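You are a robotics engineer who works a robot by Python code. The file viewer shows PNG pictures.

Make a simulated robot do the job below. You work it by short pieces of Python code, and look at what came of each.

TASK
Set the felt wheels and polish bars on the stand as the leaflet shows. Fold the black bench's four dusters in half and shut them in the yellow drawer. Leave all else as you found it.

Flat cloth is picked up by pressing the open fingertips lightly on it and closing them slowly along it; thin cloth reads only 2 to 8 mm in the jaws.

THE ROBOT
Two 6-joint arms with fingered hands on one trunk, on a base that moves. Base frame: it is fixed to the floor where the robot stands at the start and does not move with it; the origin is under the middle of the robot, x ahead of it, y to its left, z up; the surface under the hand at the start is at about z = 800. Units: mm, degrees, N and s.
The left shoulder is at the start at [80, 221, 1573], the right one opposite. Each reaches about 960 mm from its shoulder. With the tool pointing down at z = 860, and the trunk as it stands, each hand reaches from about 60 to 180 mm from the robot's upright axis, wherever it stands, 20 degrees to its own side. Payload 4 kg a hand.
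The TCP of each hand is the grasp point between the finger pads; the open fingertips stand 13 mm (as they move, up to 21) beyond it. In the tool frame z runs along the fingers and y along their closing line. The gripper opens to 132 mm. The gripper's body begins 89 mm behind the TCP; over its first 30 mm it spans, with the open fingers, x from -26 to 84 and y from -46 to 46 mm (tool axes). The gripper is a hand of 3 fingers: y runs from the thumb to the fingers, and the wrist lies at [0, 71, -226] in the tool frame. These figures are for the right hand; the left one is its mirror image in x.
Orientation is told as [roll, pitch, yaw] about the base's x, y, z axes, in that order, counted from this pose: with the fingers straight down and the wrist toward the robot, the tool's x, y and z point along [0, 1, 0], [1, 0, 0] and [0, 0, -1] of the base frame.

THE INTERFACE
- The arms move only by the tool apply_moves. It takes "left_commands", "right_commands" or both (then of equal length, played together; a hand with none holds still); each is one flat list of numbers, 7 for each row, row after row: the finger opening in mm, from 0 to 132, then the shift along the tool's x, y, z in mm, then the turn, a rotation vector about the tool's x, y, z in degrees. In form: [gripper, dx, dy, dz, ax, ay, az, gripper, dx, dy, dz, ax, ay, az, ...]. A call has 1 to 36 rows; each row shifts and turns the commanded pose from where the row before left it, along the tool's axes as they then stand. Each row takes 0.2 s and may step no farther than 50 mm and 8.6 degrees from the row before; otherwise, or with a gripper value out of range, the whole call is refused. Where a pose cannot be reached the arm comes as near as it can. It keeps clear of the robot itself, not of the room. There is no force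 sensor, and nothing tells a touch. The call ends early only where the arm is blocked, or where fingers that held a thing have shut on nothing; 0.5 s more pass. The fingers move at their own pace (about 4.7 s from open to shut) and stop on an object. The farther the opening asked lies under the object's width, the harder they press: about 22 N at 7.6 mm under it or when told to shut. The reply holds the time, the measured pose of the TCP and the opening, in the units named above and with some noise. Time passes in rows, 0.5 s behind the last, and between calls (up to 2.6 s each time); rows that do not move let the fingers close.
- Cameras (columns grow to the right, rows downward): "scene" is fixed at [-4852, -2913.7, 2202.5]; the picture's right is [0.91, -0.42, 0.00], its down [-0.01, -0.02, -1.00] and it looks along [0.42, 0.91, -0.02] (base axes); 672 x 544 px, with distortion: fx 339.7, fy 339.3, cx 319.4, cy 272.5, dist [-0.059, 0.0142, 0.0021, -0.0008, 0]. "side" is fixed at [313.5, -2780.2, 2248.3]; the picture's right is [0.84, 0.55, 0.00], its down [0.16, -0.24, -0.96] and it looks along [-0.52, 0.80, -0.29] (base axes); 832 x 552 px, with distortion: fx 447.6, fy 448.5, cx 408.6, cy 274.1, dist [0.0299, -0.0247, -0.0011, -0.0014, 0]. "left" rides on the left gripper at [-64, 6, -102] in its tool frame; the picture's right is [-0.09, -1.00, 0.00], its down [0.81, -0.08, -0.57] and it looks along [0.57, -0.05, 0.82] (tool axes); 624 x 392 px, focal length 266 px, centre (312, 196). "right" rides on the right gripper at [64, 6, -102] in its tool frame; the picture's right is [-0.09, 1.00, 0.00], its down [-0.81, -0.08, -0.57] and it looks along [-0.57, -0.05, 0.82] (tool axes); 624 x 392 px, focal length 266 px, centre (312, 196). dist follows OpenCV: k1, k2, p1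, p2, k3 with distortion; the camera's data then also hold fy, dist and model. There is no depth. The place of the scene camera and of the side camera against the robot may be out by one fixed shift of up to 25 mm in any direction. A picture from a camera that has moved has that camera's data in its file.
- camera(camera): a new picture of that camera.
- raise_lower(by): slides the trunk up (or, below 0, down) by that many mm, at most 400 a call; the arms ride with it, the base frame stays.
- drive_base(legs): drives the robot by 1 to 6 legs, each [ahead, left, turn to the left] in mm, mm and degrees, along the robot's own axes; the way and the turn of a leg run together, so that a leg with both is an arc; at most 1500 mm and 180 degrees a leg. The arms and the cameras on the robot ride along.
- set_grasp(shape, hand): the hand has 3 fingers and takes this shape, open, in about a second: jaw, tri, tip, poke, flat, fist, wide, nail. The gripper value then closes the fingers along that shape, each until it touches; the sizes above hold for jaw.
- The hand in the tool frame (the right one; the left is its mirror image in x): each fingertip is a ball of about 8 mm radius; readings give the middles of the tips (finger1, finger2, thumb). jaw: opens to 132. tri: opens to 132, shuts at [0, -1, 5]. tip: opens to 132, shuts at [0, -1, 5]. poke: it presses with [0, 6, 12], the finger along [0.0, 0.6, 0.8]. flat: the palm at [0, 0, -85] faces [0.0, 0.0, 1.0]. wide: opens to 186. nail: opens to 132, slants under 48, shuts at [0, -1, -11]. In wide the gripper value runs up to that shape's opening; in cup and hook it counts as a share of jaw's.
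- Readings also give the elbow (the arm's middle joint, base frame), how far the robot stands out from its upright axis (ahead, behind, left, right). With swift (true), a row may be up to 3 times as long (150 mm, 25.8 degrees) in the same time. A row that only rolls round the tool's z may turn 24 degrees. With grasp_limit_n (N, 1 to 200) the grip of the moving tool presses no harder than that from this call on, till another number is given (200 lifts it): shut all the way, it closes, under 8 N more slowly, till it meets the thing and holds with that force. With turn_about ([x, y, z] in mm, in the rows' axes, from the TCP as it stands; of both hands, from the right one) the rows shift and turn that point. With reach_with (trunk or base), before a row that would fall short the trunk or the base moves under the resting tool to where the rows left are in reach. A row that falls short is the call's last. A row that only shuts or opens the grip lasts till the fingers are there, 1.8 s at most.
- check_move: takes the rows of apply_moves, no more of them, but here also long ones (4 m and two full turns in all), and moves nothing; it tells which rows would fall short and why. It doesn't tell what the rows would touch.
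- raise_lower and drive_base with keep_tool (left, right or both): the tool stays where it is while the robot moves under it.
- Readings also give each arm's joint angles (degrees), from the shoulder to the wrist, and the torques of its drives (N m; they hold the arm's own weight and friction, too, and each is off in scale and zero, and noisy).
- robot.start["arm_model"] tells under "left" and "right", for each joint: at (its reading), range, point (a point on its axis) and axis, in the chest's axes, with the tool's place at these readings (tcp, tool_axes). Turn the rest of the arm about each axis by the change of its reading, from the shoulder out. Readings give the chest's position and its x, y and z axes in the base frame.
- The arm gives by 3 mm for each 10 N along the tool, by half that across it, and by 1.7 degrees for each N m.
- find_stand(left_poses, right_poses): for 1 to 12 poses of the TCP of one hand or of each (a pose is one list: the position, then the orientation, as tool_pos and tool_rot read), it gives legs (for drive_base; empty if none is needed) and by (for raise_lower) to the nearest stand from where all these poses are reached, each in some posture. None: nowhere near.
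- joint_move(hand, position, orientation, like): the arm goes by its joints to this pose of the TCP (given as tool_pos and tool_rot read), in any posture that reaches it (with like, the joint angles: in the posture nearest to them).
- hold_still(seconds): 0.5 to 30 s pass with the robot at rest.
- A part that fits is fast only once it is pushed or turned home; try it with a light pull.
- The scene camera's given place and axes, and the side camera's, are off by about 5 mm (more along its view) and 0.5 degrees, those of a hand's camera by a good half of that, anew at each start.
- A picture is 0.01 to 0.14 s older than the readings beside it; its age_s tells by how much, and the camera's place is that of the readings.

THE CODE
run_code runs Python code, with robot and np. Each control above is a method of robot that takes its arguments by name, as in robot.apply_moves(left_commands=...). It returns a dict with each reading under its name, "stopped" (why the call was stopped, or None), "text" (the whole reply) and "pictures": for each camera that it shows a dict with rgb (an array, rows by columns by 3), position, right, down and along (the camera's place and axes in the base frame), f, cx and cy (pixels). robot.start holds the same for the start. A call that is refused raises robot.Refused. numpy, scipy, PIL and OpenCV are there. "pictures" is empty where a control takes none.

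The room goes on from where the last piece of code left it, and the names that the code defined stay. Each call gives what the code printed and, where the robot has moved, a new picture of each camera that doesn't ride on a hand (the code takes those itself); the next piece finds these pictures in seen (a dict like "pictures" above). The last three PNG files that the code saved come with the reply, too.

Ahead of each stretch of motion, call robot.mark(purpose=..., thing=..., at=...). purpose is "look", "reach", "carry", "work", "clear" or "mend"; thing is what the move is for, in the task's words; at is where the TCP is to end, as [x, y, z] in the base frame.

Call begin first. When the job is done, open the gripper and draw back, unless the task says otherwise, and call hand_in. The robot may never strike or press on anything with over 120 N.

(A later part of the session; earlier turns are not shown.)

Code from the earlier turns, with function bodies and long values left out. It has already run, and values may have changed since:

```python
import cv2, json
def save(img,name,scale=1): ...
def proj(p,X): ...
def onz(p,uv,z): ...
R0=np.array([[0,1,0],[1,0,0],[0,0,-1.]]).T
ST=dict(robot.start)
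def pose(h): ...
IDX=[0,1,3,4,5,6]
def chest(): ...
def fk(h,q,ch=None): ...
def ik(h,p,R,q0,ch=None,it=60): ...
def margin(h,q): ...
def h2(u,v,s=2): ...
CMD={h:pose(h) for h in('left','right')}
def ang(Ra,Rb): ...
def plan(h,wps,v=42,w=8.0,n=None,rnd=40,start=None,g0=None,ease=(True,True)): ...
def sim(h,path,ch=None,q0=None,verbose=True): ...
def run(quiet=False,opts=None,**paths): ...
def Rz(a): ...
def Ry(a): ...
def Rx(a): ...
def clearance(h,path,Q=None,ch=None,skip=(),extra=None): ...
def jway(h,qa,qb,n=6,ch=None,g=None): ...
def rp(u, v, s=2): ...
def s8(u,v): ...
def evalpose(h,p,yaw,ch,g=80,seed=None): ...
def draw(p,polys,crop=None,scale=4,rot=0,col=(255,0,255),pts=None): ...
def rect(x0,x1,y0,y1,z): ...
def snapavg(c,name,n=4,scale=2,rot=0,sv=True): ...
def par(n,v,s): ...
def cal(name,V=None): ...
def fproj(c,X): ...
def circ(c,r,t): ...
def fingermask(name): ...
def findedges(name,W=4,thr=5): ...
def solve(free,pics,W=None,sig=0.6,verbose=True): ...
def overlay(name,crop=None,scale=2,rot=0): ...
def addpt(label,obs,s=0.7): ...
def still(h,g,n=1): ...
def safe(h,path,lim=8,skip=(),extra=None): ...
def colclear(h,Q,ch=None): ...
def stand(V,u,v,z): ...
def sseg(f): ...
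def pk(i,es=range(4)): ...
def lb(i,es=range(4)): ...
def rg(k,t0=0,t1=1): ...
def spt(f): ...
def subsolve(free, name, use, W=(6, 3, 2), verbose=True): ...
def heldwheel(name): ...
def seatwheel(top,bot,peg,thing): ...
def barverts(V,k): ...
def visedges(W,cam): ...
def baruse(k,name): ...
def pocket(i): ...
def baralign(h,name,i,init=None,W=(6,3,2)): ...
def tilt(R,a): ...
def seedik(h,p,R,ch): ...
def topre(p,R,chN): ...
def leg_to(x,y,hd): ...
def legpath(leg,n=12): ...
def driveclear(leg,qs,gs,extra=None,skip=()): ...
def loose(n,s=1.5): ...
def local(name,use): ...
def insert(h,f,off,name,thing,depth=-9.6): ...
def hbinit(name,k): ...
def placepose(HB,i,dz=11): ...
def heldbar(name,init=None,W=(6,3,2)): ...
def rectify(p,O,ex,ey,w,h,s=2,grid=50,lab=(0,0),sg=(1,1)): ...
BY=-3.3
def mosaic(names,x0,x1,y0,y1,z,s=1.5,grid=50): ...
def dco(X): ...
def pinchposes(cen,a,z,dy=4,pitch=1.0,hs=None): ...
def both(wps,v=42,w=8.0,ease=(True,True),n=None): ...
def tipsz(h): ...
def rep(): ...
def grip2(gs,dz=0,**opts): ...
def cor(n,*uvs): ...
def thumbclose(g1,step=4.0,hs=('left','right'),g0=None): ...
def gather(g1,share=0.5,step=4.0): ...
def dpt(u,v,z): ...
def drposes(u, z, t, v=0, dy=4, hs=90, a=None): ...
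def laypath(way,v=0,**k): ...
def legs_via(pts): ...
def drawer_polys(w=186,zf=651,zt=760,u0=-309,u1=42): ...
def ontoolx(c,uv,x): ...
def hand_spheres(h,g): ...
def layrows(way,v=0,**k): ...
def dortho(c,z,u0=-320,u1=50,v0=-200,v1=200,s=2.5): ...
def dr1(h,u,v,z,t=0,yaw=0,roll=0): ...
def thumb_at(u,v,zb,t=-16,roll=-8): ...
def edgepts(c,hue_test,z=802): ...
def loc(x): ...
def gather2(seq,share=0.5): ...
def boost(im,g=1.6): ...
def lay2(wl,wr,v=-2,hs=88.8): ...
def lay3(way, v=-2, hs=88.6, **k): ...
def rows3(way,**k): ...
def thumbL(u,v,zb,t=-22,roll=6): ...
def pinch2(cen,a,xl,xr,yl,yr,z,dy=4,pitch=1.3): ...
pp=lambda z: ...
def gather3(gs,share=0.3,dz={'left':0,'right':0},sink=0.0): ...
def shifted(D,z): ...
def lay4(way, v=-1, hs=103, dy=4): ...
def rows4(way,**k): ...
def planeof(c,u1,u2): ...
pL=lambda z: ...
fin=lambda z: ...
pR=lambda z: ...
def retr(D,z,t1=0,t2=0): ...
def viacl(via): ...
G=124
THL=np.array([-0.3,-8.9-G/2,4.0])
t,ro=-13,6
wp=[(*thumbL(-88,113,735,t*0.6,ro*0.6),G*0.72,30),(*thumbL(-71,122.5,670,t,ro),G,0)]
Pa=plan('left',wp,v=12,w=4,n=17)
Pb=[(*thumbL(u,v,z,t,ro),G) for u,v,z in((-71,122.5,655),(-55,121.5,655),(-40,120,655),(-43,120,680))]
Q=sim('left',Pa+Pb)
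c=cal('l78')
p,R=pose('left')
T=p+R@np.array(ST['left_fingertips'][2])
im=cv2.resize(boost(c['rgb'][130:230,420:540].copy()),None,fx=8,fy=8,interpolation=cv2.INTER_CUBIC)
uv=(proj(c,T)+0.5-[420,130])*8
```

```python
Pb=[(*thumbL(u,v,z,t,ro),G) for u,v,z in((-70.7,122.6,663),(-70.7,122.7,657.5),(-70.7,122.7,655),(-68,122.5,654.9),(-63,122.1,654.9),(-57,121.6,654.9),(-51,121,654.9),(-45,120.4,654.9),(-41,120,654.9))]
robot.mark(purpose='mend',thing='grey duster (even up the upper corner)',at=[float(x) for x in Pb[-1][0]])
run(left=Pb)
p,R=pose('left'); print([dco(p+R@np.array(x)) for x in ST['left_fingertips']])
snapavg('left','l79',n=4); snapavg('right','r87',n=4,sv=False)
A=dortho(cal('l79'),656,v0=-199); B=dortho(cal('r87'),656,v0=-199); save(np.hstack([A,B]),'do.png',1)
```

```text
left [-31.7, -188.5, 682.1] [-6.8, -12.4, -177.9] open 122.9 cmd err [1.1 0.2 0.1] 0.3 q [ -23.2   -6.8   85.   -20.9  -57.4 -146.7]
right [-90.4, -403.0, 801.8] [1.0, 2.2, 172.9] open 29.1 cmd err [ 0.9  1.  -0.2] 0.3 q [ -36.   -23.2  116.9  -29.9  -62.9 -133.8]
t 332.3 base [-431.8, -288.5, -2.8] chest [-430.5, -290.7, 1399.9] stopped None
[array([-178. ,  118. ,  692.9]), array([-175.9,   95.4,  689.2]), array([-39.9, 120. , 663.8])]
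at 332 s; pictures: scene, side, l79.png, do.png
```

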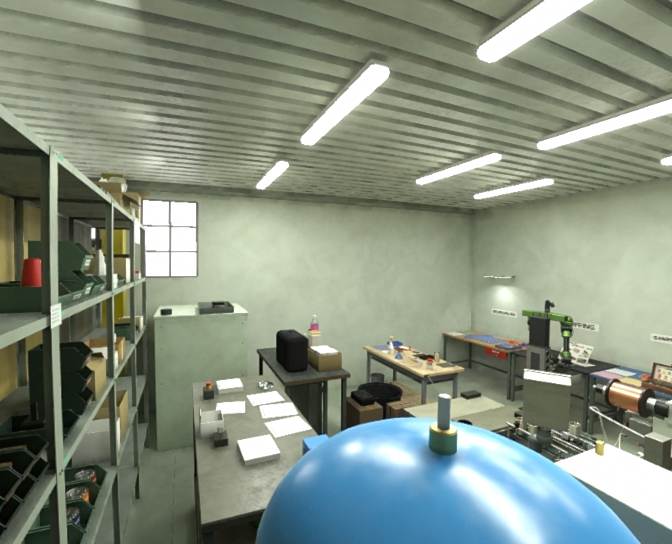

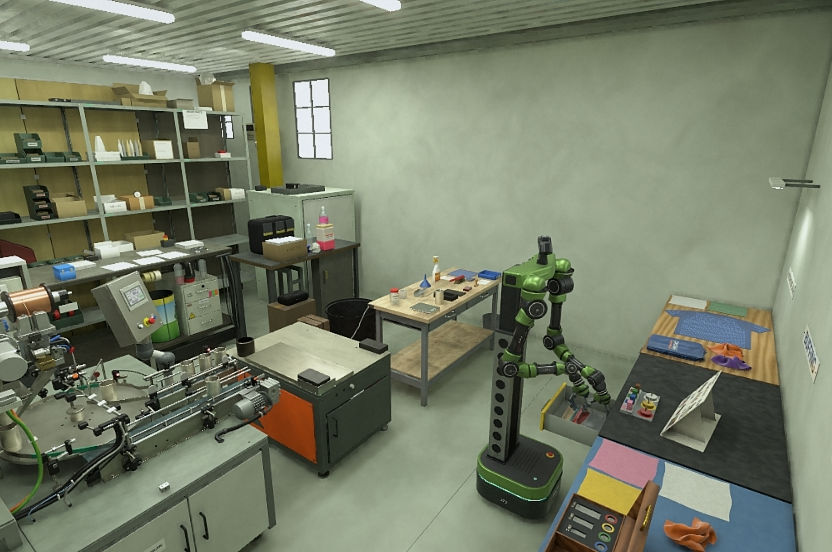

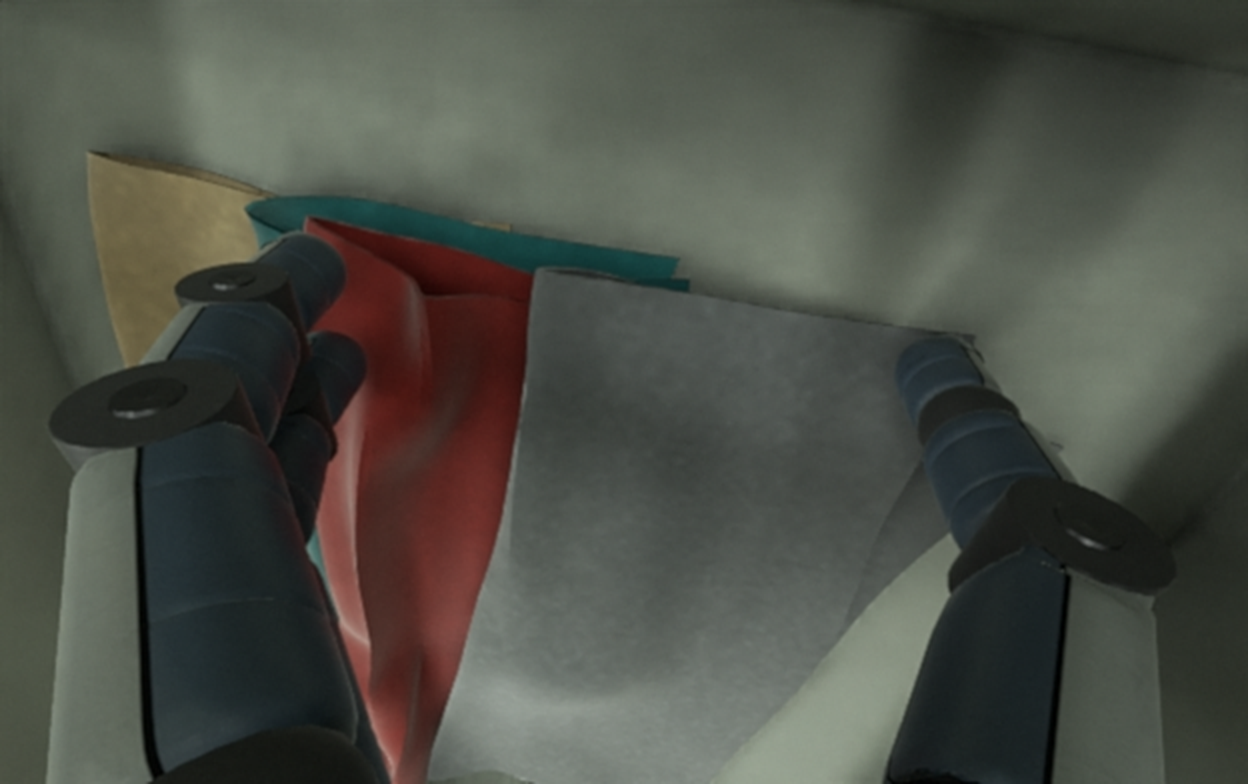

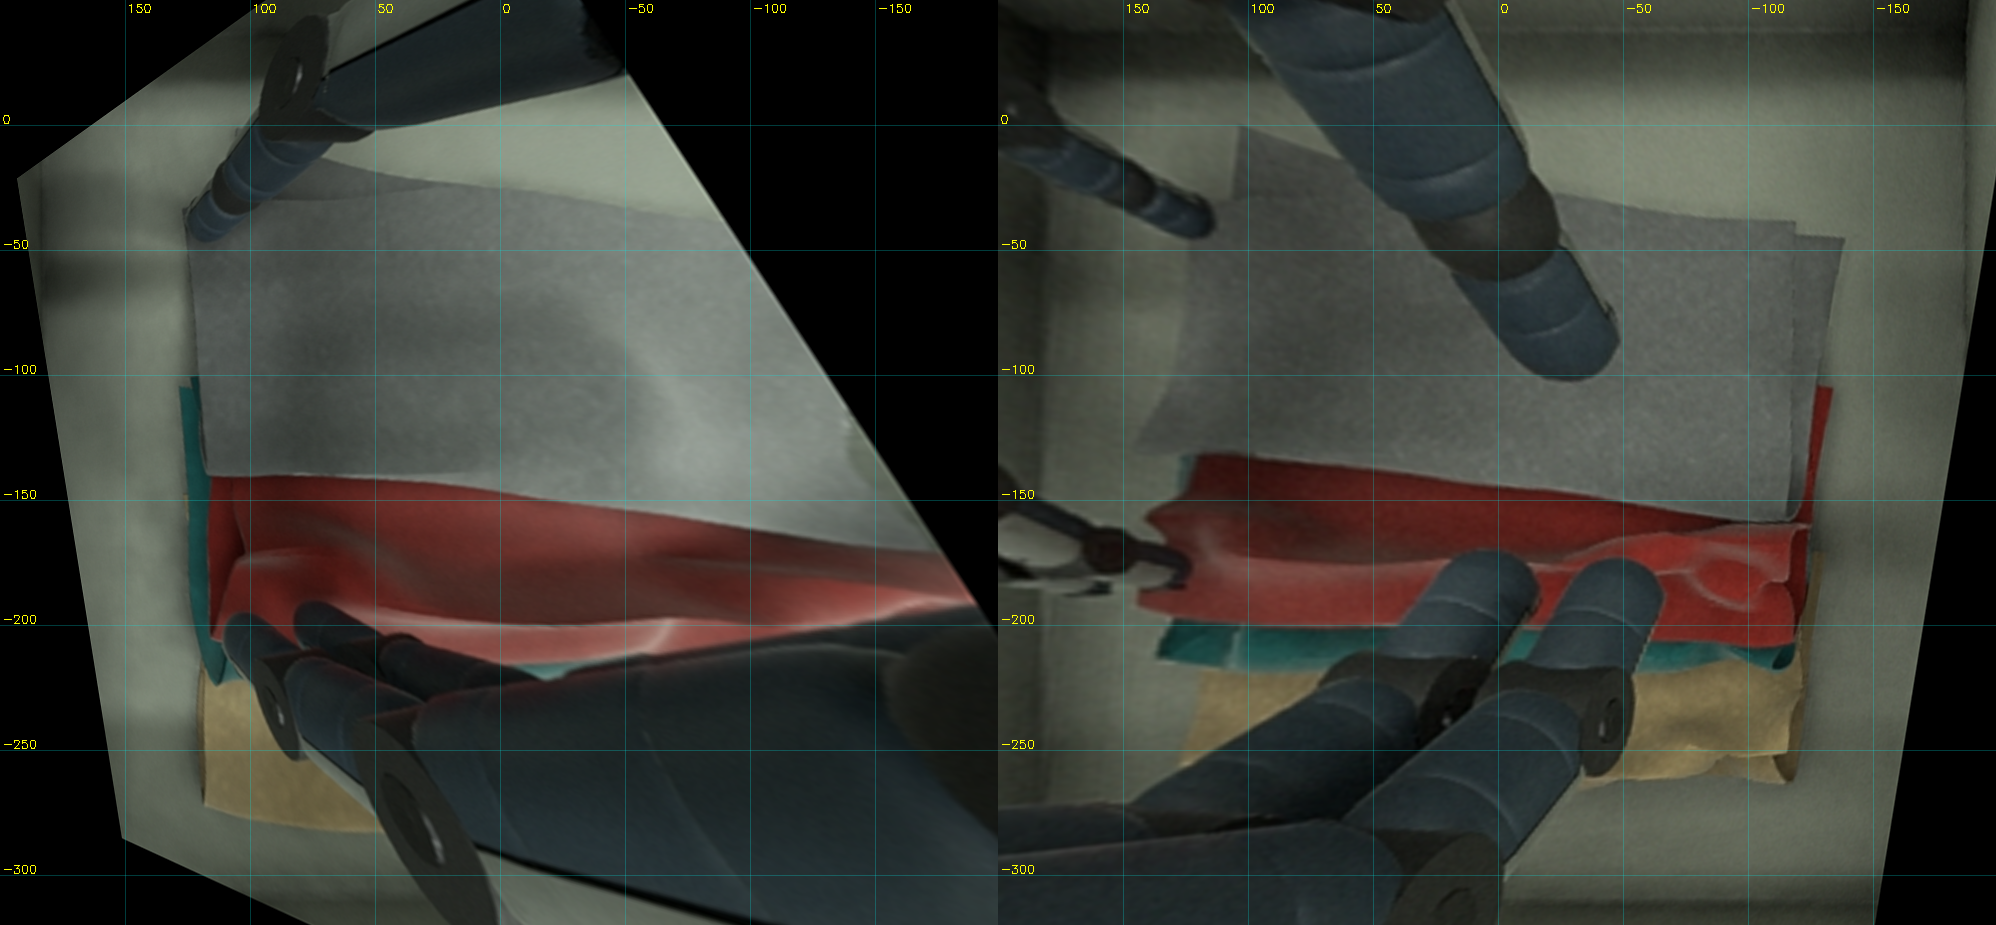

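```python
np.set_printoptions(linewidth=200)
print(np.c_[np.arange(len(hand_spheres('right',0))),hand_spheres('right',0)])
c=cal('r87'); A=dortho(c,655.5,u0=-80,u1=20,v0=1,v1=150,s=6); B=dortho(cal('l79'),655.5,u0=-80,u1=20,v0=1,v1=150,s=6)
save(boost(np.hstack([B,A])),'do.png',1)
```

```text
[[   0.    12.     8.5    5.     8. ]
 [   1.    12.    17.   -13.3    9.7]
 [   2.    12.    25.5  -31.7   11.3]
 [   3.    12.    34.   -50.    13. ]
 [   4.    12.    34.   -63.2   13. ]
 [   5.    12.    34.   -76.6   13. ]
 [   6.    12.    34.   -90.    13. ]
 [   7.   -12.     8.5    5.     8. ]
 [   8.   -12.    17.   -13.3    9.7]
 [   9.   -12.    25.5  -31.7   11.3]
 [  10.   -12.    34.   -50.    13. ]
 [  11.   -12.    34.   -63.2   13. ]
 [  12.   -12.    34.   -76.6   13. ]
 [  13.   -12.    34.   -90.    13. ]
 [  14.     0.    -8.5    5.     8. ]
 [  15.     0.   -17.   -13.3    9.7]
 [  16.     0.   -25.5  -31.7   11.3]
 [  17.     0.   -34.   -50.    13. ]
 [  18.     0.   -34.   -63.2   13. ]
 [  19.     0.   -34.   -76.6   13. ]
 [  20.     0.   -34.   -90.    13. ]
 [  21.     0.   -20.  -112.    30. ]
 [  22.     0.     0.  -112.    30. ]
 [  23.     0.    20.  -112.    30. ]
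 [  24.    62.     6.  -106.    23. ]
 [  25.    40.     6.  -110.    22. ]
 [  26.     0.    10.  -145.    40. ]
 [  27.     0.    30.  -177.    40. ]
 [  28.     0.    71.  -226.    58. ]
 [  29.     0.   -43.   -37.    12. ]
 [  30.    12.    39.   -39.    11. ]
 [  31.   -12.    39.   -39.    11. ]
 [  32.     0.   -36.   -76.    13. ]
 [  33.     0.   -18.   -10.     9. ]]
at 332 s; pictures: do.png
```

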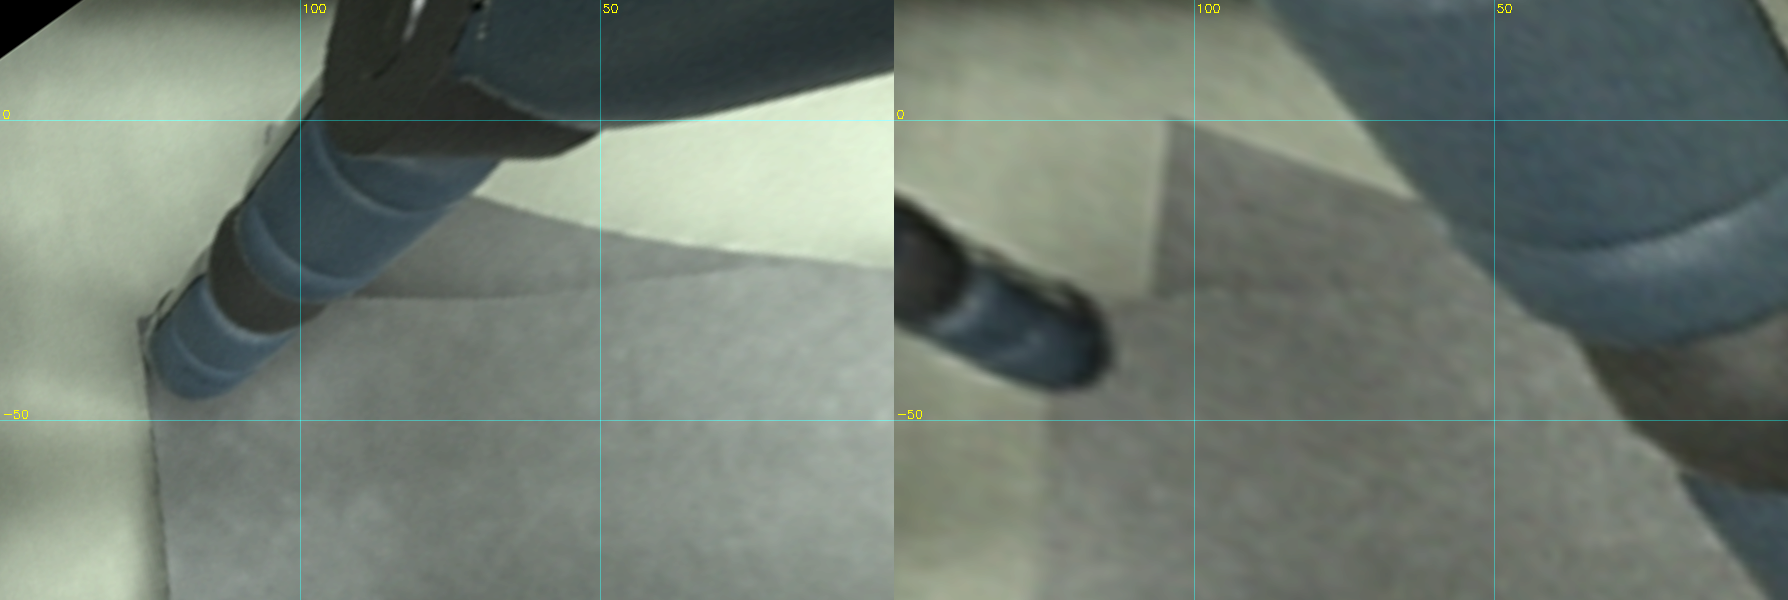

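```python
def world(h,p,R,g,q=None):
    S=hand_spheres(h,g); X=S[:,:3]@R.T+p; r=S[:,3]
    if q is not None:
        pts=fk(h,q,chest())[2]
        e_=np.array([pts[2]+(pts[3]-pts[2])*t for t in(0,.5)]+[pts[3]+(pts[4]-pts[3])*t for t in(0,.25,.5,.75)])
        X=np.vstack([X,e_]); r=np.r_[r,[65,55,50,45,42,42]]
    return X,r
def pile(X):
    d=np.array([dco(x) for x in X]); u,v=d[:,0],d[:,1]
    z=np.where(u>-65,660,np.where(u>-110,672,np.where(u>-215,692,680))).astype(float)
    z[(u>8)|(np.abs(v)>150)|(u<-280)]=654
    return d[:,2]-z
qL=np.array(ST['left_joint angles'],float); qR=np.array(ST['right_joint angles'],float)
LS=[world('left',*thumbL(u,v,655,-12.5,6),G,qL) for u,v in((-41,120),(-19,116))]
def hh(X,r,LS=LS): return min((np.linalg.norm(X[:,None]-Y[None],axis=2)-r[:,None]-s[None]).min() for Y,s in LS)
def pinpose(t,ro,yaw,g,u=-10,v=92,zb=655):
    R=Rz(BY)@Rx(ro)@Ry(-t)@Rz(180+yaw)@R0
    S=hand_spheres('right',g); tips=[0,7,14]; k=tips[int(np.argmin([(R@S[i,:3])[2] for i in tips]))]
    return dpt(u,v,zb+8)-R@S[k,:3],R,k
res=[]
for t in range(20,56,5):
  for ro in range(15,56,5):
    for yaw in range(-90,91,15):
      for g in (0,29):
        p,R,k=pinpose(t,ro,yaw,g); X,r=world('right',p,R,g)
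        fl=pile(X)-r; fl[k]=99; fl[{0:1,7:8,14:15}[k]]+=3
        if k==14: fl[33]+=5
        if fl.min()<2: continue
        c=clearance('right',[(p,R,g)],skip=('dfloor',)); cm=min([v[0] for v in c.values()]+[60]); d=hh(X,r)
        if cm<8 or d<5: continue
        q,e=ik('right',p,R,qR)
        if e>1: continue
        X,r=world('right',p,R,g,q); c=clearance('right',[(p,R,g)],[q],chest(),skip=('dfloor',)); cm=min([v[0] for v in c.values()]+[60])
        res.append((min(cm,hh(X,r)+2,fl.min()*2.5),t,ro,yaw,g,k,cm,round(hh(X,r)),round(fl.min(),1),round(margin('right',q)),round(ang(R,CMD['right'][1])),np.round(q[IDX])))
res.sort(key=lambda x:-x[0]); print(len(res))
for x in res[:30]: print(x)
```

```text
0
at 332 s; pictures: none, as the robot has not moved
```

```python
def evalpin(t,ro,yaw,g,u=-10,v=92,LS=LS):
    p,R,k=pinpose(t,ro,yaw,g,u,v); X,r=world('right',p,R,g)
    fl=pile(X)-r; fl[k]=99; fl[{0:1,7:8,14:15}[k]]+=3
    if k==14: fl[33]+=5
    c=clearance('right',[(p,R,g)],skip=('dfloor',)); cm=min([v[0] for v in c.values()]+[60])
    Dm=[np.linalg.norm(X[:,None]-Y[None],axis=2)-r[:,None]-s[None] for Y,s in LS]; Dm=np.minimum(*Dm)
    return p,R,k,cm,c,Dm.min(),np.unravel_index(Dm.argmin(),Dm.shape),fl.min(),fl.argmin()
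for (u,v) in((-10,92),(-14,80),(-18,65)):
  res=[]
  for t in range(15,61,5):
    for ro in range(10,66,5):
      for yaw in range(-120,121,15):
        g=0
        p,R,k,cm,c,d,ij,f,fi=evalpin(t,ro,yaw,g,u,v)
        res.append((round(min(cm,d+2,f*2.5),1),t,ro,yaw,k,cm,round(d),tuple(map(int,ij)),round(f,1),int(fi)))
  res.sort(key=lambda x:-x[0]); print(u,v)
  for x in res[:14]:
    p,R,k=pinpose(*x[1:4],0,u,v); q,e=ik('right',p,R,qR,it=150); X,r=world('right',p,R,0,q)
    print([float(y) if isinstance(y,np.floating) else y for y in x],'ik',round(e),np.round(q[IDX]),round(hh(X,r)),clearance('right',[(p,R,0)],[q],chest(),skip=('dfloor','table')))
```

```text
-10 92
[-0.1, 20, 45, -45, 0, 1, -2, (31, 17), 3.5, 14] ik 0 [-36.   6.  57. -42. -30. -44.] -2 {'stand': (56, 0, 21), 'block': (59, 0, 26)}
[-0.2, 25, 45, -45, 0, 10, -2, (31, 17), 2.8, 24] ik 0 [-38.   6.  57. -53. -32. -30.] -2 {}
[-2.0, 20, 50, -45, 0, 2, 1, (8, 29), -0.8, 24] ik 0 [-34.   6.  56. -40. -24. -43.] 1 {'stand': (59, 0, 26)}
[-2.1, 20, 45, -30, 0, -2, -4, (8, 16), 4.7, 24] ik 0 [-36.   5.  56. -62. -23. -37.] -4 {'stand': (50, 0, 21), 'block': (57, 0, 21)}
[-2.1, 20, 50, -15, 0, 0, -4, (8, 16), 7.2, 24] ik 0 [ -34.    5.   52. -110.  -15.    2.] -4 {'stand': (51, 0, 21), 'block': (58, 0, 21)}
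[-2.7, 25, 45, -30, 0, 3, -5, (8, 16), 0.8, 24] ik 0 [-39.   5.  55. -74. -28. -22.] -5 {'stand': (59, 0, 21)}
[-3, 15, 55, -15, 0, -3, -1, (7, 33), -0.2, 24] ik 0 [ -29.    7.   48.   29.    8. -137.] -1 {'stand': (50, 0, 21), 'block': (58, 0, 21)}
[-3, 25, 40, 75, 7, -3, -4, (29, 18), 1.1, 31] ik 0 [ -24.   12.   35.  -51.   50. -153.] -4 {'stand': (32, 0, 24), 'dR': (40, 0, 28), 'block': (41, 0, 24)}
[-3.7, 15, 55, 0, 0, 0, -6, (7, 15), 0.9, 24] ik 0 [ -29.    8.   44.   -2.   19. -118.] -6 {'stand': (47, 0, 21), 'block': (54, 0, 21)}
[-3.7, 20, 55, 0, 0, 3, -6, (7, 15), -0.6, 24] ik 0 [ -32.    7.   43.   16.   24. -134.] -6 {'stand': (54, 0, 21)}
[-3.9, 20, 45, 45, 0, -3, -6, (33, 29), 0.8, 30] ik 0 [ -29.    9.   39.  -27.   40. -141.] -6 {'stand': (55, 0, 21), 'dR': (56, 0, 28), 'block': (59, 0, 21)}
[-3.9, 25, 45, 45, 0, 7, -6, (33, 29), -1.5, 30] ik 0 [ -32.    9.   37.  -15.   43. -152.] -6 {}
[-4.5, 25, 45, -15, 0, -1, -6, (8, 16), 1.4, 24] ik 0 [ -39.    5.   53. -101.  -25.   -9.] -6 {'stand': (55, 0, 21)}
[-5, 15, 55, -30, 0, -5, 1, (8, 29), 1.6, 24] ik 0 [-30.   7.  51. -49.  -8. -47.] 1 {'stand': (54, 0, 26), 'block': (58, 0, 26)}
-14 80
[5.7, 30, 40, -30, 0, 10, 4, (8, 16), 4.2, 14] ik 0 [-42.   4.  56. -79. -37. -19.] 4 {}
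[4.8, 30, 40, -15, 0, 7, 3, (7, 33), 6.1, 24] ik 0 [-42.   4.  54. -99. -34. -13.] 3 {}
[4.0, 35, 40, -15, 0, 17, 3, (7, 15), 1.6, 24] ik 0 [ -45.    5.   50. -103.  -41.   -6.] 3 {}
[3.6, 40, 35, -15, 0, 25, 2, (7, 33), 3.3, 3] ik 0 [ -50.    7.   45. -103.  -51.   -7.] 2 {'dfront': (52, 0, 28)}
[3.4, 35, 35, -30, 0, 16, 1, (8, 16), 5.8, 14] ik 0 [-47.   6.  53. -83. -46. -16.] 1 {}
[3.4, 35, 35, -15, 0, 15, 1, (7, 33), 6.0, 1] ik 0 [-47.   5.  51. -99. -44. -14.] 1 {}
[3.1, 25, 50, 0, 0, 4, 1, (7, 15), 4.7, 1] ik 0 [ -35.    4.   49. -143.  -26.   23.] 1 {}
[3.1, 30, 35, -15, 0, 4, 1, (7, 33), 7.1, 14] ik 0 [-44.   4.  55. -93. -37. -22.] 1 {}
[2.9, 30, 35, -30, 0, 6, 1, (31, 17), 4.6, 14] ik 0 [-44.   5.  56. -76. -41. -25.] 1 {}
[2.5, 25, 55, 15, 0, 9, 1, (7, 15), 1.3, 30] ik 0 [ -32.    7.   38.    9.   39. -139.] 1 {'dR': (56, 0, 28)}
[2.2, 25, 35, 30, 0, 3, 0, (7, 15), 2.5, 31] ik 21 [ -36.    3.   52. -164.  -24.   11.] 0 {'stand': (59, 0, 21)}
[2.0, 25, 40, 30, 0, 4, 0, (7, 15), 1.7, 31] ik 0 [ -35.    4.   49.    4.   29. -159.] 0 {}
[2.0, 25, 45, -30, 0, 6, 6, (8, 16), 0.8, 24] ik 0 [-38.   3.  57. -74. -27. -24.] 6 {}
[2, 25, 45, -15, 0, 2, 4, (7, 15), 1.4, 24] ik 0 [ -38.    3.   55. -101.  -24.  -10.] 4 {'stand': (58, 0, 21)}
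-18 65
[14.5, 35, 35, -30, 0, 20, 16, (31, 17), 5.8, 14] ik 0 [-46.   3.  56. -83. -45. -17.] 16 {}
[12.8, 35, 30, -30, 0, 18, 11, (28, 28), 6.2, 14] ik 0 [-47.   4.  55. -82. -49. -22.] 11 {}
[10.5, 30, 40, -30, 0, 13, 19, (8, 16), 4.2, 14] ik 0 [-41.   2.  59. -79. -35. -20.] 19 {}
[10, 30, 35, -30, 0, 10, 12, (28, 28), 4.6, 14] ik 0 [-43.   2.  59. -76. -40. -26.] 12 {}
[8, 30, 35, -15, 0, 8, 14, (7, 15), 3.7, 30] ik 0 [-43.   2.  57. -94. -35. -23.] 14 {}
[7.8, 25, 50, 15, 0, 8, 14, (7, 15), 3.1, 1] ik 21 [ -32.    3.   47. -164.  -32.   35.] 14 {'dR': (52, 0, 28)}
[7.5, 30, 40, -15, 0, 10, 16, (7, 15), 3.0, 30] ik 0 [-41.   1.  57. -99. -33. -14.] 16 {}
[7.1, 45, 40, 120, 7, 16, 5, (29, 17), 3.8, 8] ik 56 [ -27.    3.   47.  -69.   46. -172.] 5 {'dR': (34, 0, 28)}
[7, 25, 50, 0, 0, 7, 16, (7, 15), 4.7, 1] ik 0 [ -33.    2.   51. -147.  -25.   26.] 16 {}
[7, 30, 30, -15, 0, 7, 13, (7, 15), 4.2, 30] ik 0 [-44.   3.  58. -90. -39. -30.] 13 {}
[6.7, 50, 40, 120, 7, 26, 5, (21, 4), 3.1, 8] ik 93 [ -30.    2.   47.  -59.   43. -172.] 5 {'dR': (41, 0, 28)}
[6.5, 35, 35, -45, 0, 24, 6, (28, 28), 2.6, 14] ik 0 [-45.   3.  58. -68. -48. -17.] 6 {}
[6.4, 30, 25, -15, 0, 7, 4, (28, 28), 4.5, 30] ik 0 [-46.   4.  57. -87. -42. -37.] 4 {}
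[6.2, 25, 35, 30, 0, 7, 14, (7, 15), 2.5, 31] ik 36 [ -34.    1.   55. -164.  -23.   14.] 14 {}
at 332 s; pictures: none, as the robot has not moved
```

```python
c=cal('l79')
im=boost(c['rgb'][135:200,380:510].copy()); save(im,'z.png',10)
g=c['rgb'].astype(float); ch=g[...,2]-0.9*g[...,1]
for col in(400,420,430,440,448,455,462):
    pr=cv2.GaussianBlur(ch,(3,1),0)[150:175,col]; d=np.diff(pr); k=int(np.argmax(d)); 
    kk=k+(d[k-1]-d[k+1])/(2*(d[k-1]-2*d[k]+d[k+1])) if 0<k<len(d)-1 else k
    print(col,round(150+kk+0.5,1),dco(onz(c,(col,150+kk+0.5),655.5)))
t,ro=-12.3,8.5
Pt=[(*thumbL(u,v,z,t,ro),G) for u,v,z in((-44,124,660),(-48,127.8,655),(-34,122,655),(-20,116,655),(-24,116,668),(-45,112,700))]
Q=sim('left',Pt); print(clearance('left',Pt,Q,chest()))
for p,R,g in Pt[1:4:2]: print('   fingers',[dco(p+R@[s*12,8+G/2,5]) for s in(1,-1)])
```

```text
400 156.4 [-72.4 122.3 655.5]
420 159.0 [-63.1 123.4 655.5]
430 161.1 [-58.3 123.5 655.5]
440 162.2 [-53.8 124.2 655.5]
448 162.3 [-50.3 125.  655.5]
455 163.5 [-47.2 125.3 655.5]
462 171.9 [-42.4 122.1 655.5]
left rows 6 err 0.0 margin 26.3 jump 9.3 q [ -27.1   -7.9   93.3  -23.5  -66.2 -145.7]
{'table': (1, 3, 21), 'dfloor': (1, 3, 14), 'dL': (18, 1, 24), 'stand': (54, 3, 21), 'block': (55, 3, 21)}
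   fingers [array([-184.7,  101.7,  688.2]), array([-186.3,  125.3,  692.1])]
   fingers [array([-156.7,   89.9,  688.2]), array([-158.3,  113.5,  692.1])]
at 332 s; pictures: z.png
```

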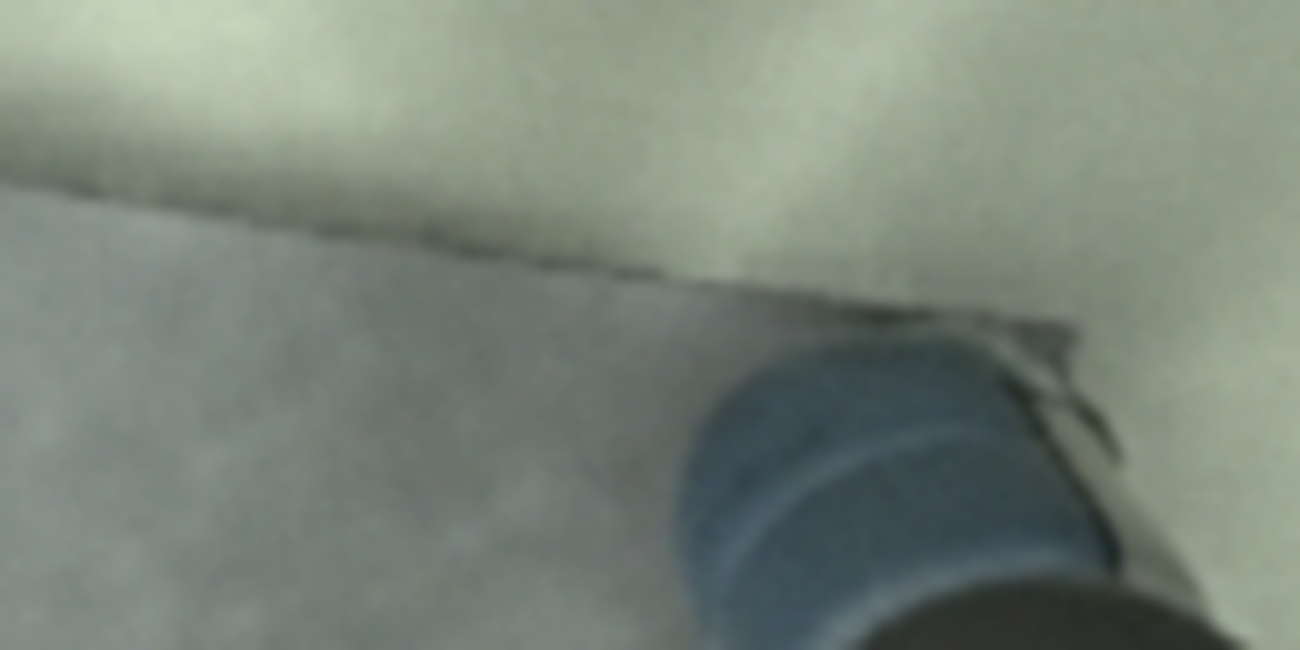

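```python
t,ro=-11.8,8; G2=132; TH124=THL.copy()
def thG(u,v,z,t,ro,g):
    global THL
    THL=np.array([-0.1,-8.9-g/2,4.0]); return (*thumbL(u,v,z,t,ro),g)
Pc=[thG(-41,120,659.5,-13,6,124),thG(-45,123,662,-12.5,7,128),thG(-50.5,126.8,661,t,ro,132)]
Pt=[thG(-50.5,126.8,655,t,ro,132),thG(-25,116,655,t,ro,132)]
Q=sim('left',Pc+Pt); print(clearance('left',Pc+Pt,Q,chest()))
robot.mark(purpose='mend',thing='grey duster (even up the upper corner)',at=[float(x) for x in Pc[-1][0]])
run(left=Pc)
p,R=pose('left'); print(ST['left_fingertips'],[dco(p+R@np.array(x)) for x in ST['left_fingertips']])
snapavg('left','l80',n=5,sv=False); snapavg('right','r88',n=4,sv=False)
c=cal('l80'); T=p+R@np.array(ST['left_fingertips'][2])
im=cv2.resize(boost(c['rgb'][130:230,410:530].copy()),None,fx=9,fy=9,interpolation=cv2.INTER_CUBIC)
uv=(proj(c,T)+0.5-[410,130])*9; cv2.circle(im,(int(uv[0]),int(uv[1])),4,(255,0,0),-1)
import itertools
for a_ in np.arange(0,360,6):
    d=T-c['position']; d/=np.linalg.norm(d); e1=np.cross(d,[0,0,1]); e1/=np.linalg.norm(e1); e2=np.cross(d,e1)
    uv=(proj(c,T+8*(np.cos(np.radians(a_))*e1+np.sin(np.radians(a_))*e2))+0.5-[410,130])*9; cv2.circle(im,(int(uv[0]),int(uv[1])),1,(255,0,0),-1)
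save(im,'z.png',1)
A=dortho(cal('r88'),655.5,u0=-80,u1=20,v0=1,v1=150,s=6); B=dortho(c,655.5,u0=-80,u1=20,v0=1,v1=150,s=6)
save(boost(np.hstack([B,A])),'do.png',1)
```

```text
left rows 5 err 0.0 margin 25.2 jump 4.2 q [ -25.1   -4.7   82.4  -24.4  -57.8 -144.1]
{'dfloor': (1, 4, 14), 'table': (11, 4, 21), 'dL': (18, 3, 24)}
left [-45.0, -181.4, 686.7] [-9.0, -11.2, -177.5] open 132.0 cmd err [ 1.3  0.4 -0.6] 0.1 q [ -25.    -9.1   87.8  -24.1  -58.8 -144.5]
right [-90.4, -403.0, 801.9] [1.0, 2.2, 172.9] open 29.1 cmd err [ 0.9  1.  -0.1] 0.3 q [ -36.   -23.2  116.9  -29.9  -62.9 -133.8]
t 333.5 base [-431.8, -288.5, -2.8] chest [-430.6, -290.6, 1399.9] stopped None
[[-12.0, 75.4, 5.0], [12.2, 73.3, 5.3], [-0.3, -76.0, 4.9]] [array([-197. ,  124.3,  698.3]), array([-193.4,  100.7,  693.9]), array([-48.4, 127.8, 667.2])]
at 334 s; pictures: scene, side, z.png, do.png
```

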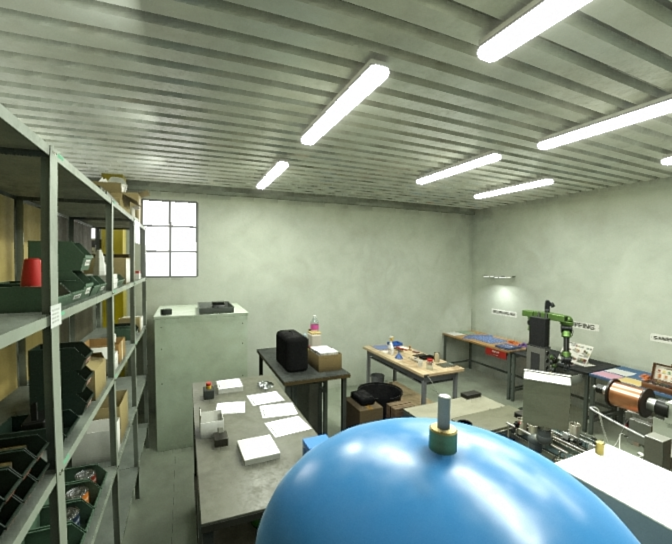

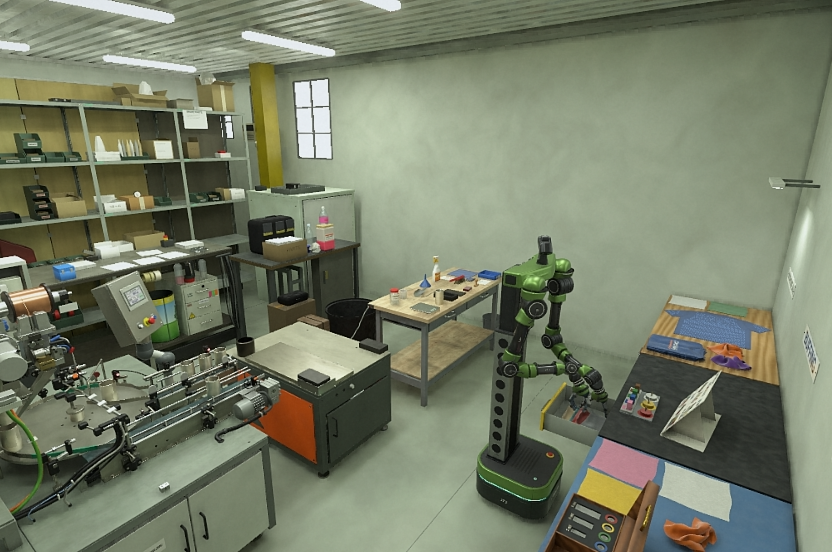

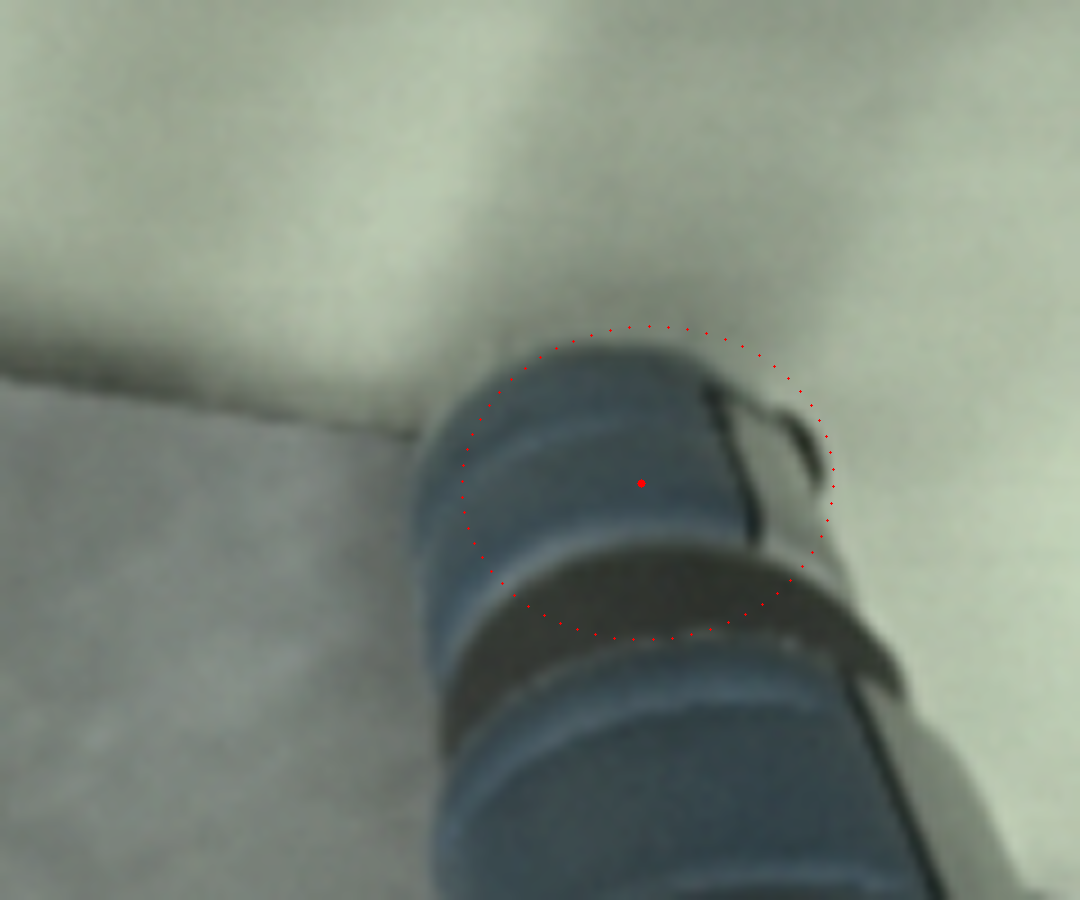

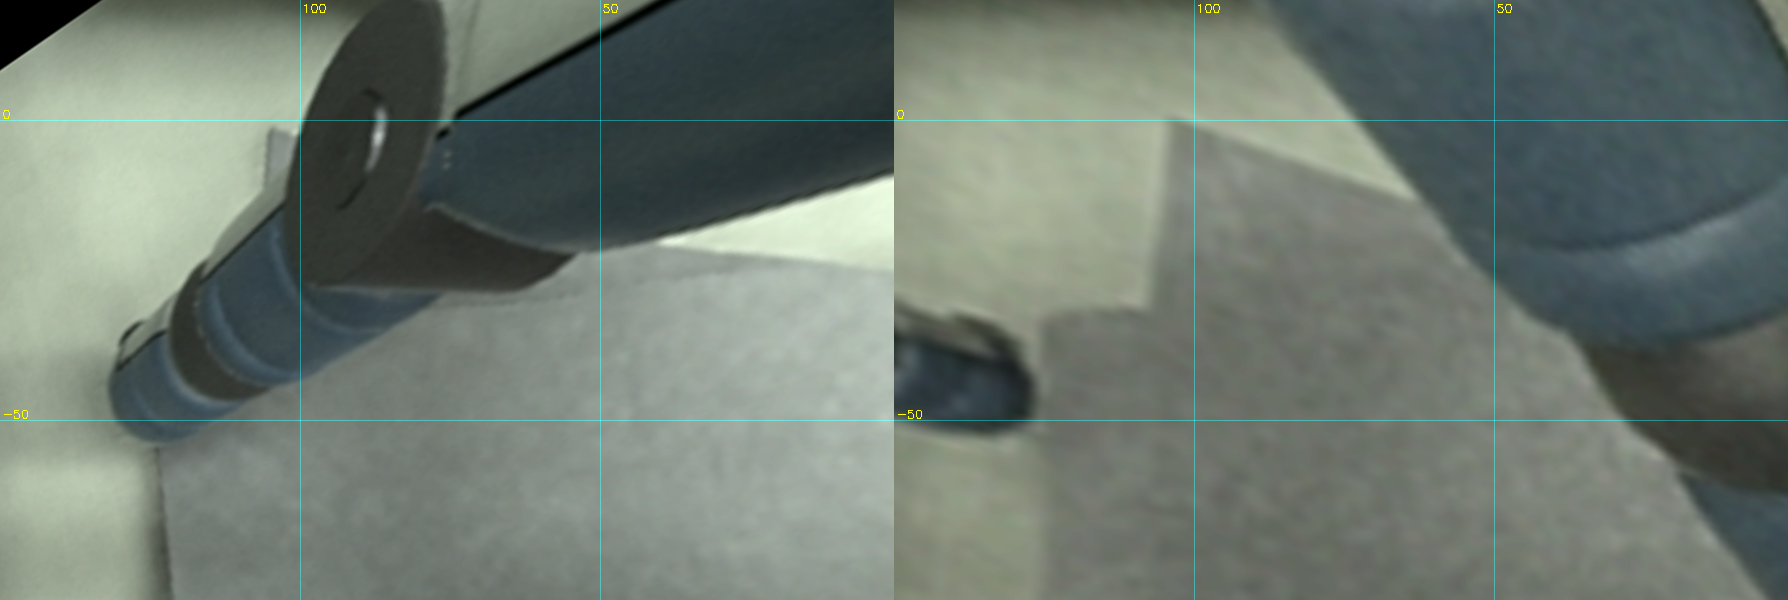

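```python
Pd=[thG(u,v,z,t,ro,132) for u,v,z in((-50.5,125.9,658),(-50.5,125.7,656),(-48.5,124.9,655.9),(-44.5,123.2,655.9),(-41,121.7,655.9))]
run(left=Pd)
p,R=pose('left'); print([dco(p+R@np.array(x)) for x in ST['left_fingertips']])
snapavg('left','l81',n=4,sv=False); snapavg('right','r89',n=4,sv=False)
A=dortho(cal('r89'),655.5,u0=-170,u1=20,v0=1,v1=150,s=5); B=dortho(cal('l81'),655.5,u0=-170,u1=20,v0=1,v1=150,s=5)
save(boost(np.hstack([B,A])),'do.png',1)
```

```text
left [-36.1, -186.5, 681.9] [-9.1, -11.1, -177.4] open 130.3 cmd err [ 1.   0.9 -0.3] 0.2 q [ -25.2   -7.4   85.3  -24.5  -58.1 -143.9]
right [-90.4, -403.0, 801.8] [1.0, 2.2, 172.9] open 29.1 cmd err [ 0.9  1.  -0.2] 0.3 q [ -36.   -23.2  116.9  -29.9  -62.9 -133.8]
t 335.1 base [-431.8, -288.5, -2.8] chest [-430.4, -290.7, 1399.9] stopped None
[array([-187.9,  119.6,  693.4]), array([-184.2,   96. ,  689. ]), array([-40. , 123.6, 663.3])]
at 335 s; pictures: scene, side, do.png
```

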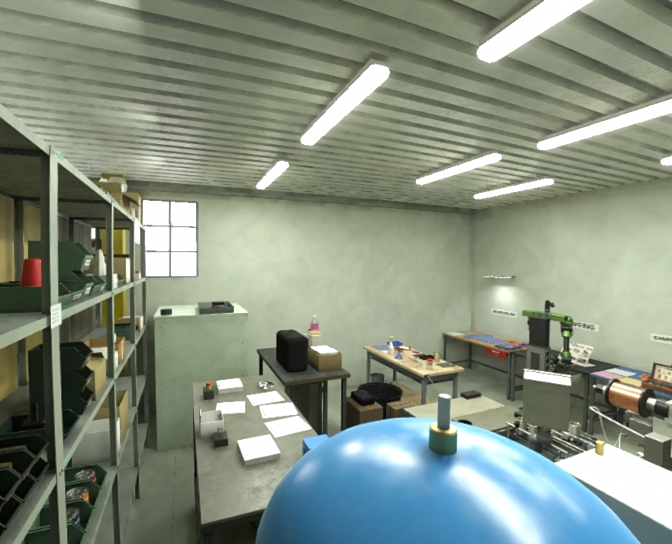

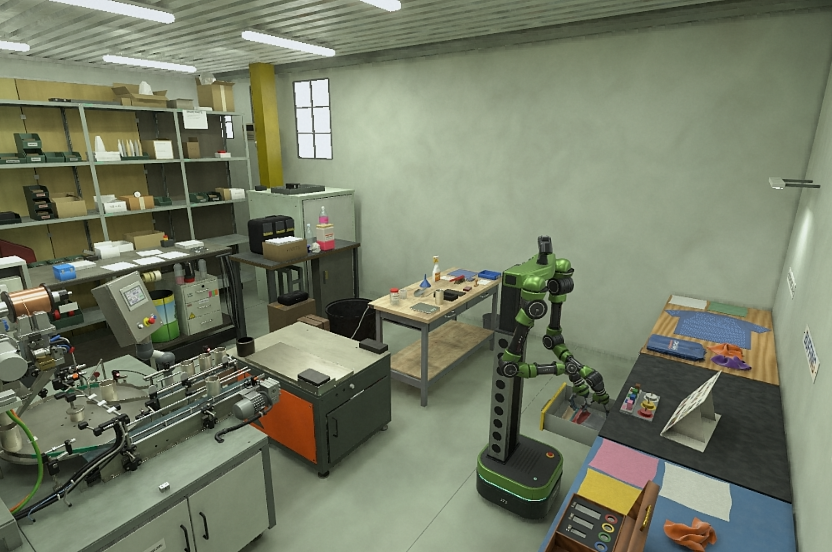

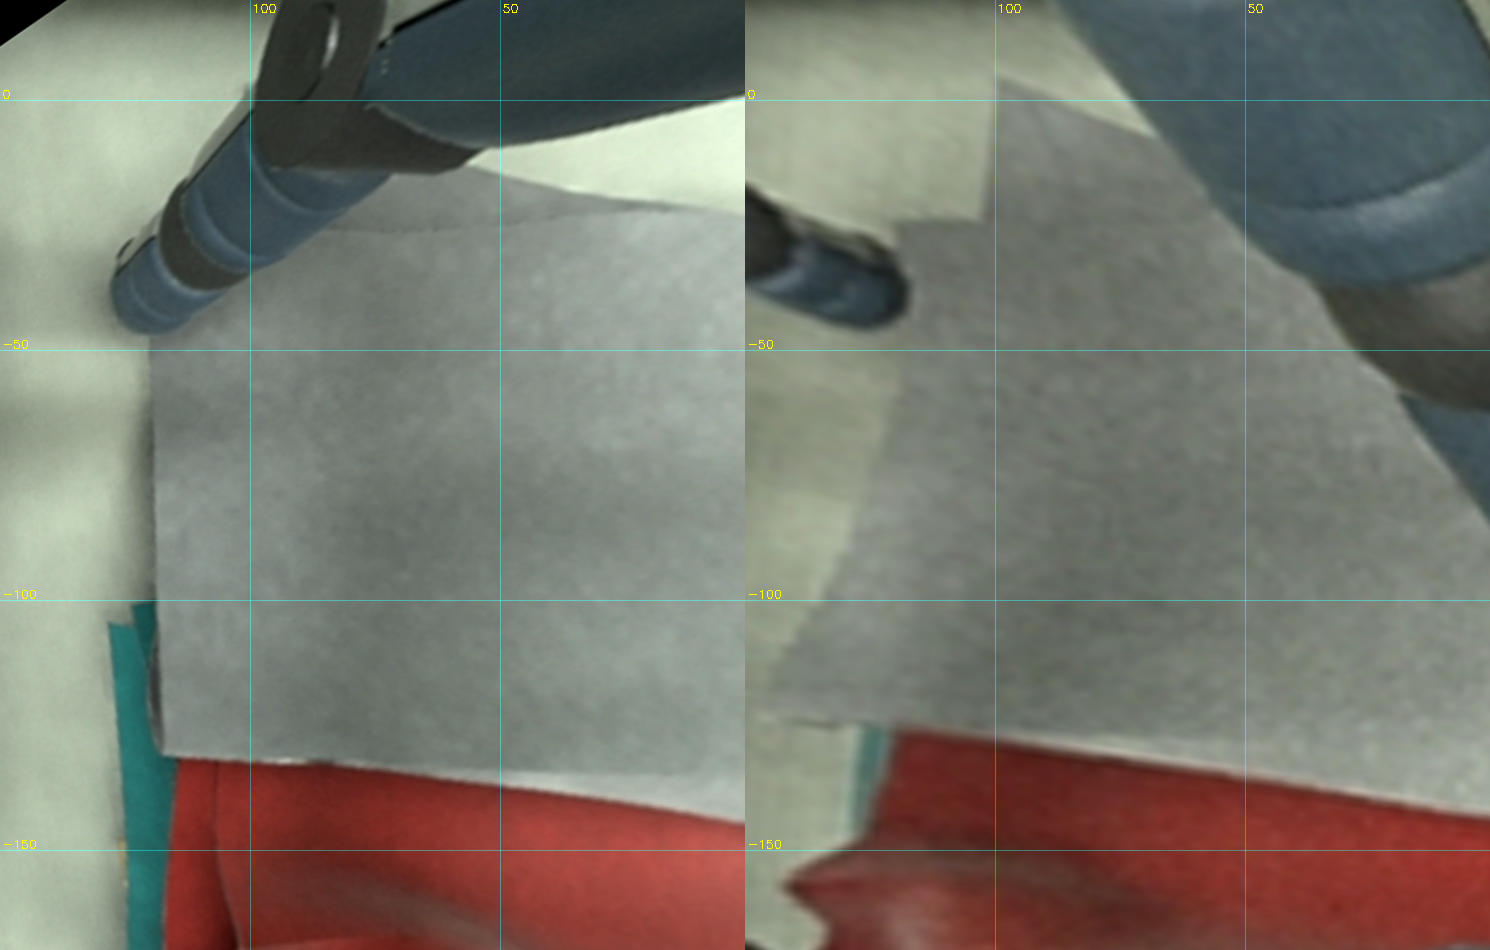

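```python
Pd=[thG(u,v,z,t,ro,132) for u,v,z in((-38.5,120.8,655.9),(-33.5,119,655.9),(-28.5,117.2,655.9),(-25,116,655.9))]
robot.mark(purpose='mend',thing='grey duster (even up the upper corner)',at=[float(x) for x in Pd[-1][0]])
run(left=Pd)
p,R=pose('left'); print([dco(p+R@np.array(x)) for x in ST['left_fingertips']])
snapavg('left','l82',n=4); snapavg('right','r90',n=4,sv=False)
A=dortho(cal('r90'),655.5,u0=-170,u1=40,v0=-149,v1=150,s=3.2); B=dortho(cal('l82'),655.5,u0=-170,u1=40,v0=-149,v1=150,s=3.2)
save(boost(np.hstack([B,A])),'do.png',1)
```

```text
left [-20.6, -193.3, 682.4] [-9.1, -11.0, -177.4] open 132.0 cmd err [0.8 0.7 0.2] 0.2 q [ -25.    -4.9   82.9  -24.5  -58.  -144.1]
right [-90.4, -403.1, 801.8] [1.0, 2.2, 172.9] open 29.1 cmd err [ 0.9  0.9 -0.2] 0.3 q [ -36.   -23.2  116.9  -29.9  -62.9 -133.8]
t 336.4 base [-431.8, -288.5, -2.8] chest [-430.5, -290.8, 1399.9] stopped None
[array([-172. ,  113.7,  693.8]), array([-168.3,   90.1,  689.4]), array([-23.8, 117.6, 663. ])]
at 336 s; pictures: scene, side, l82.png, do.png
```

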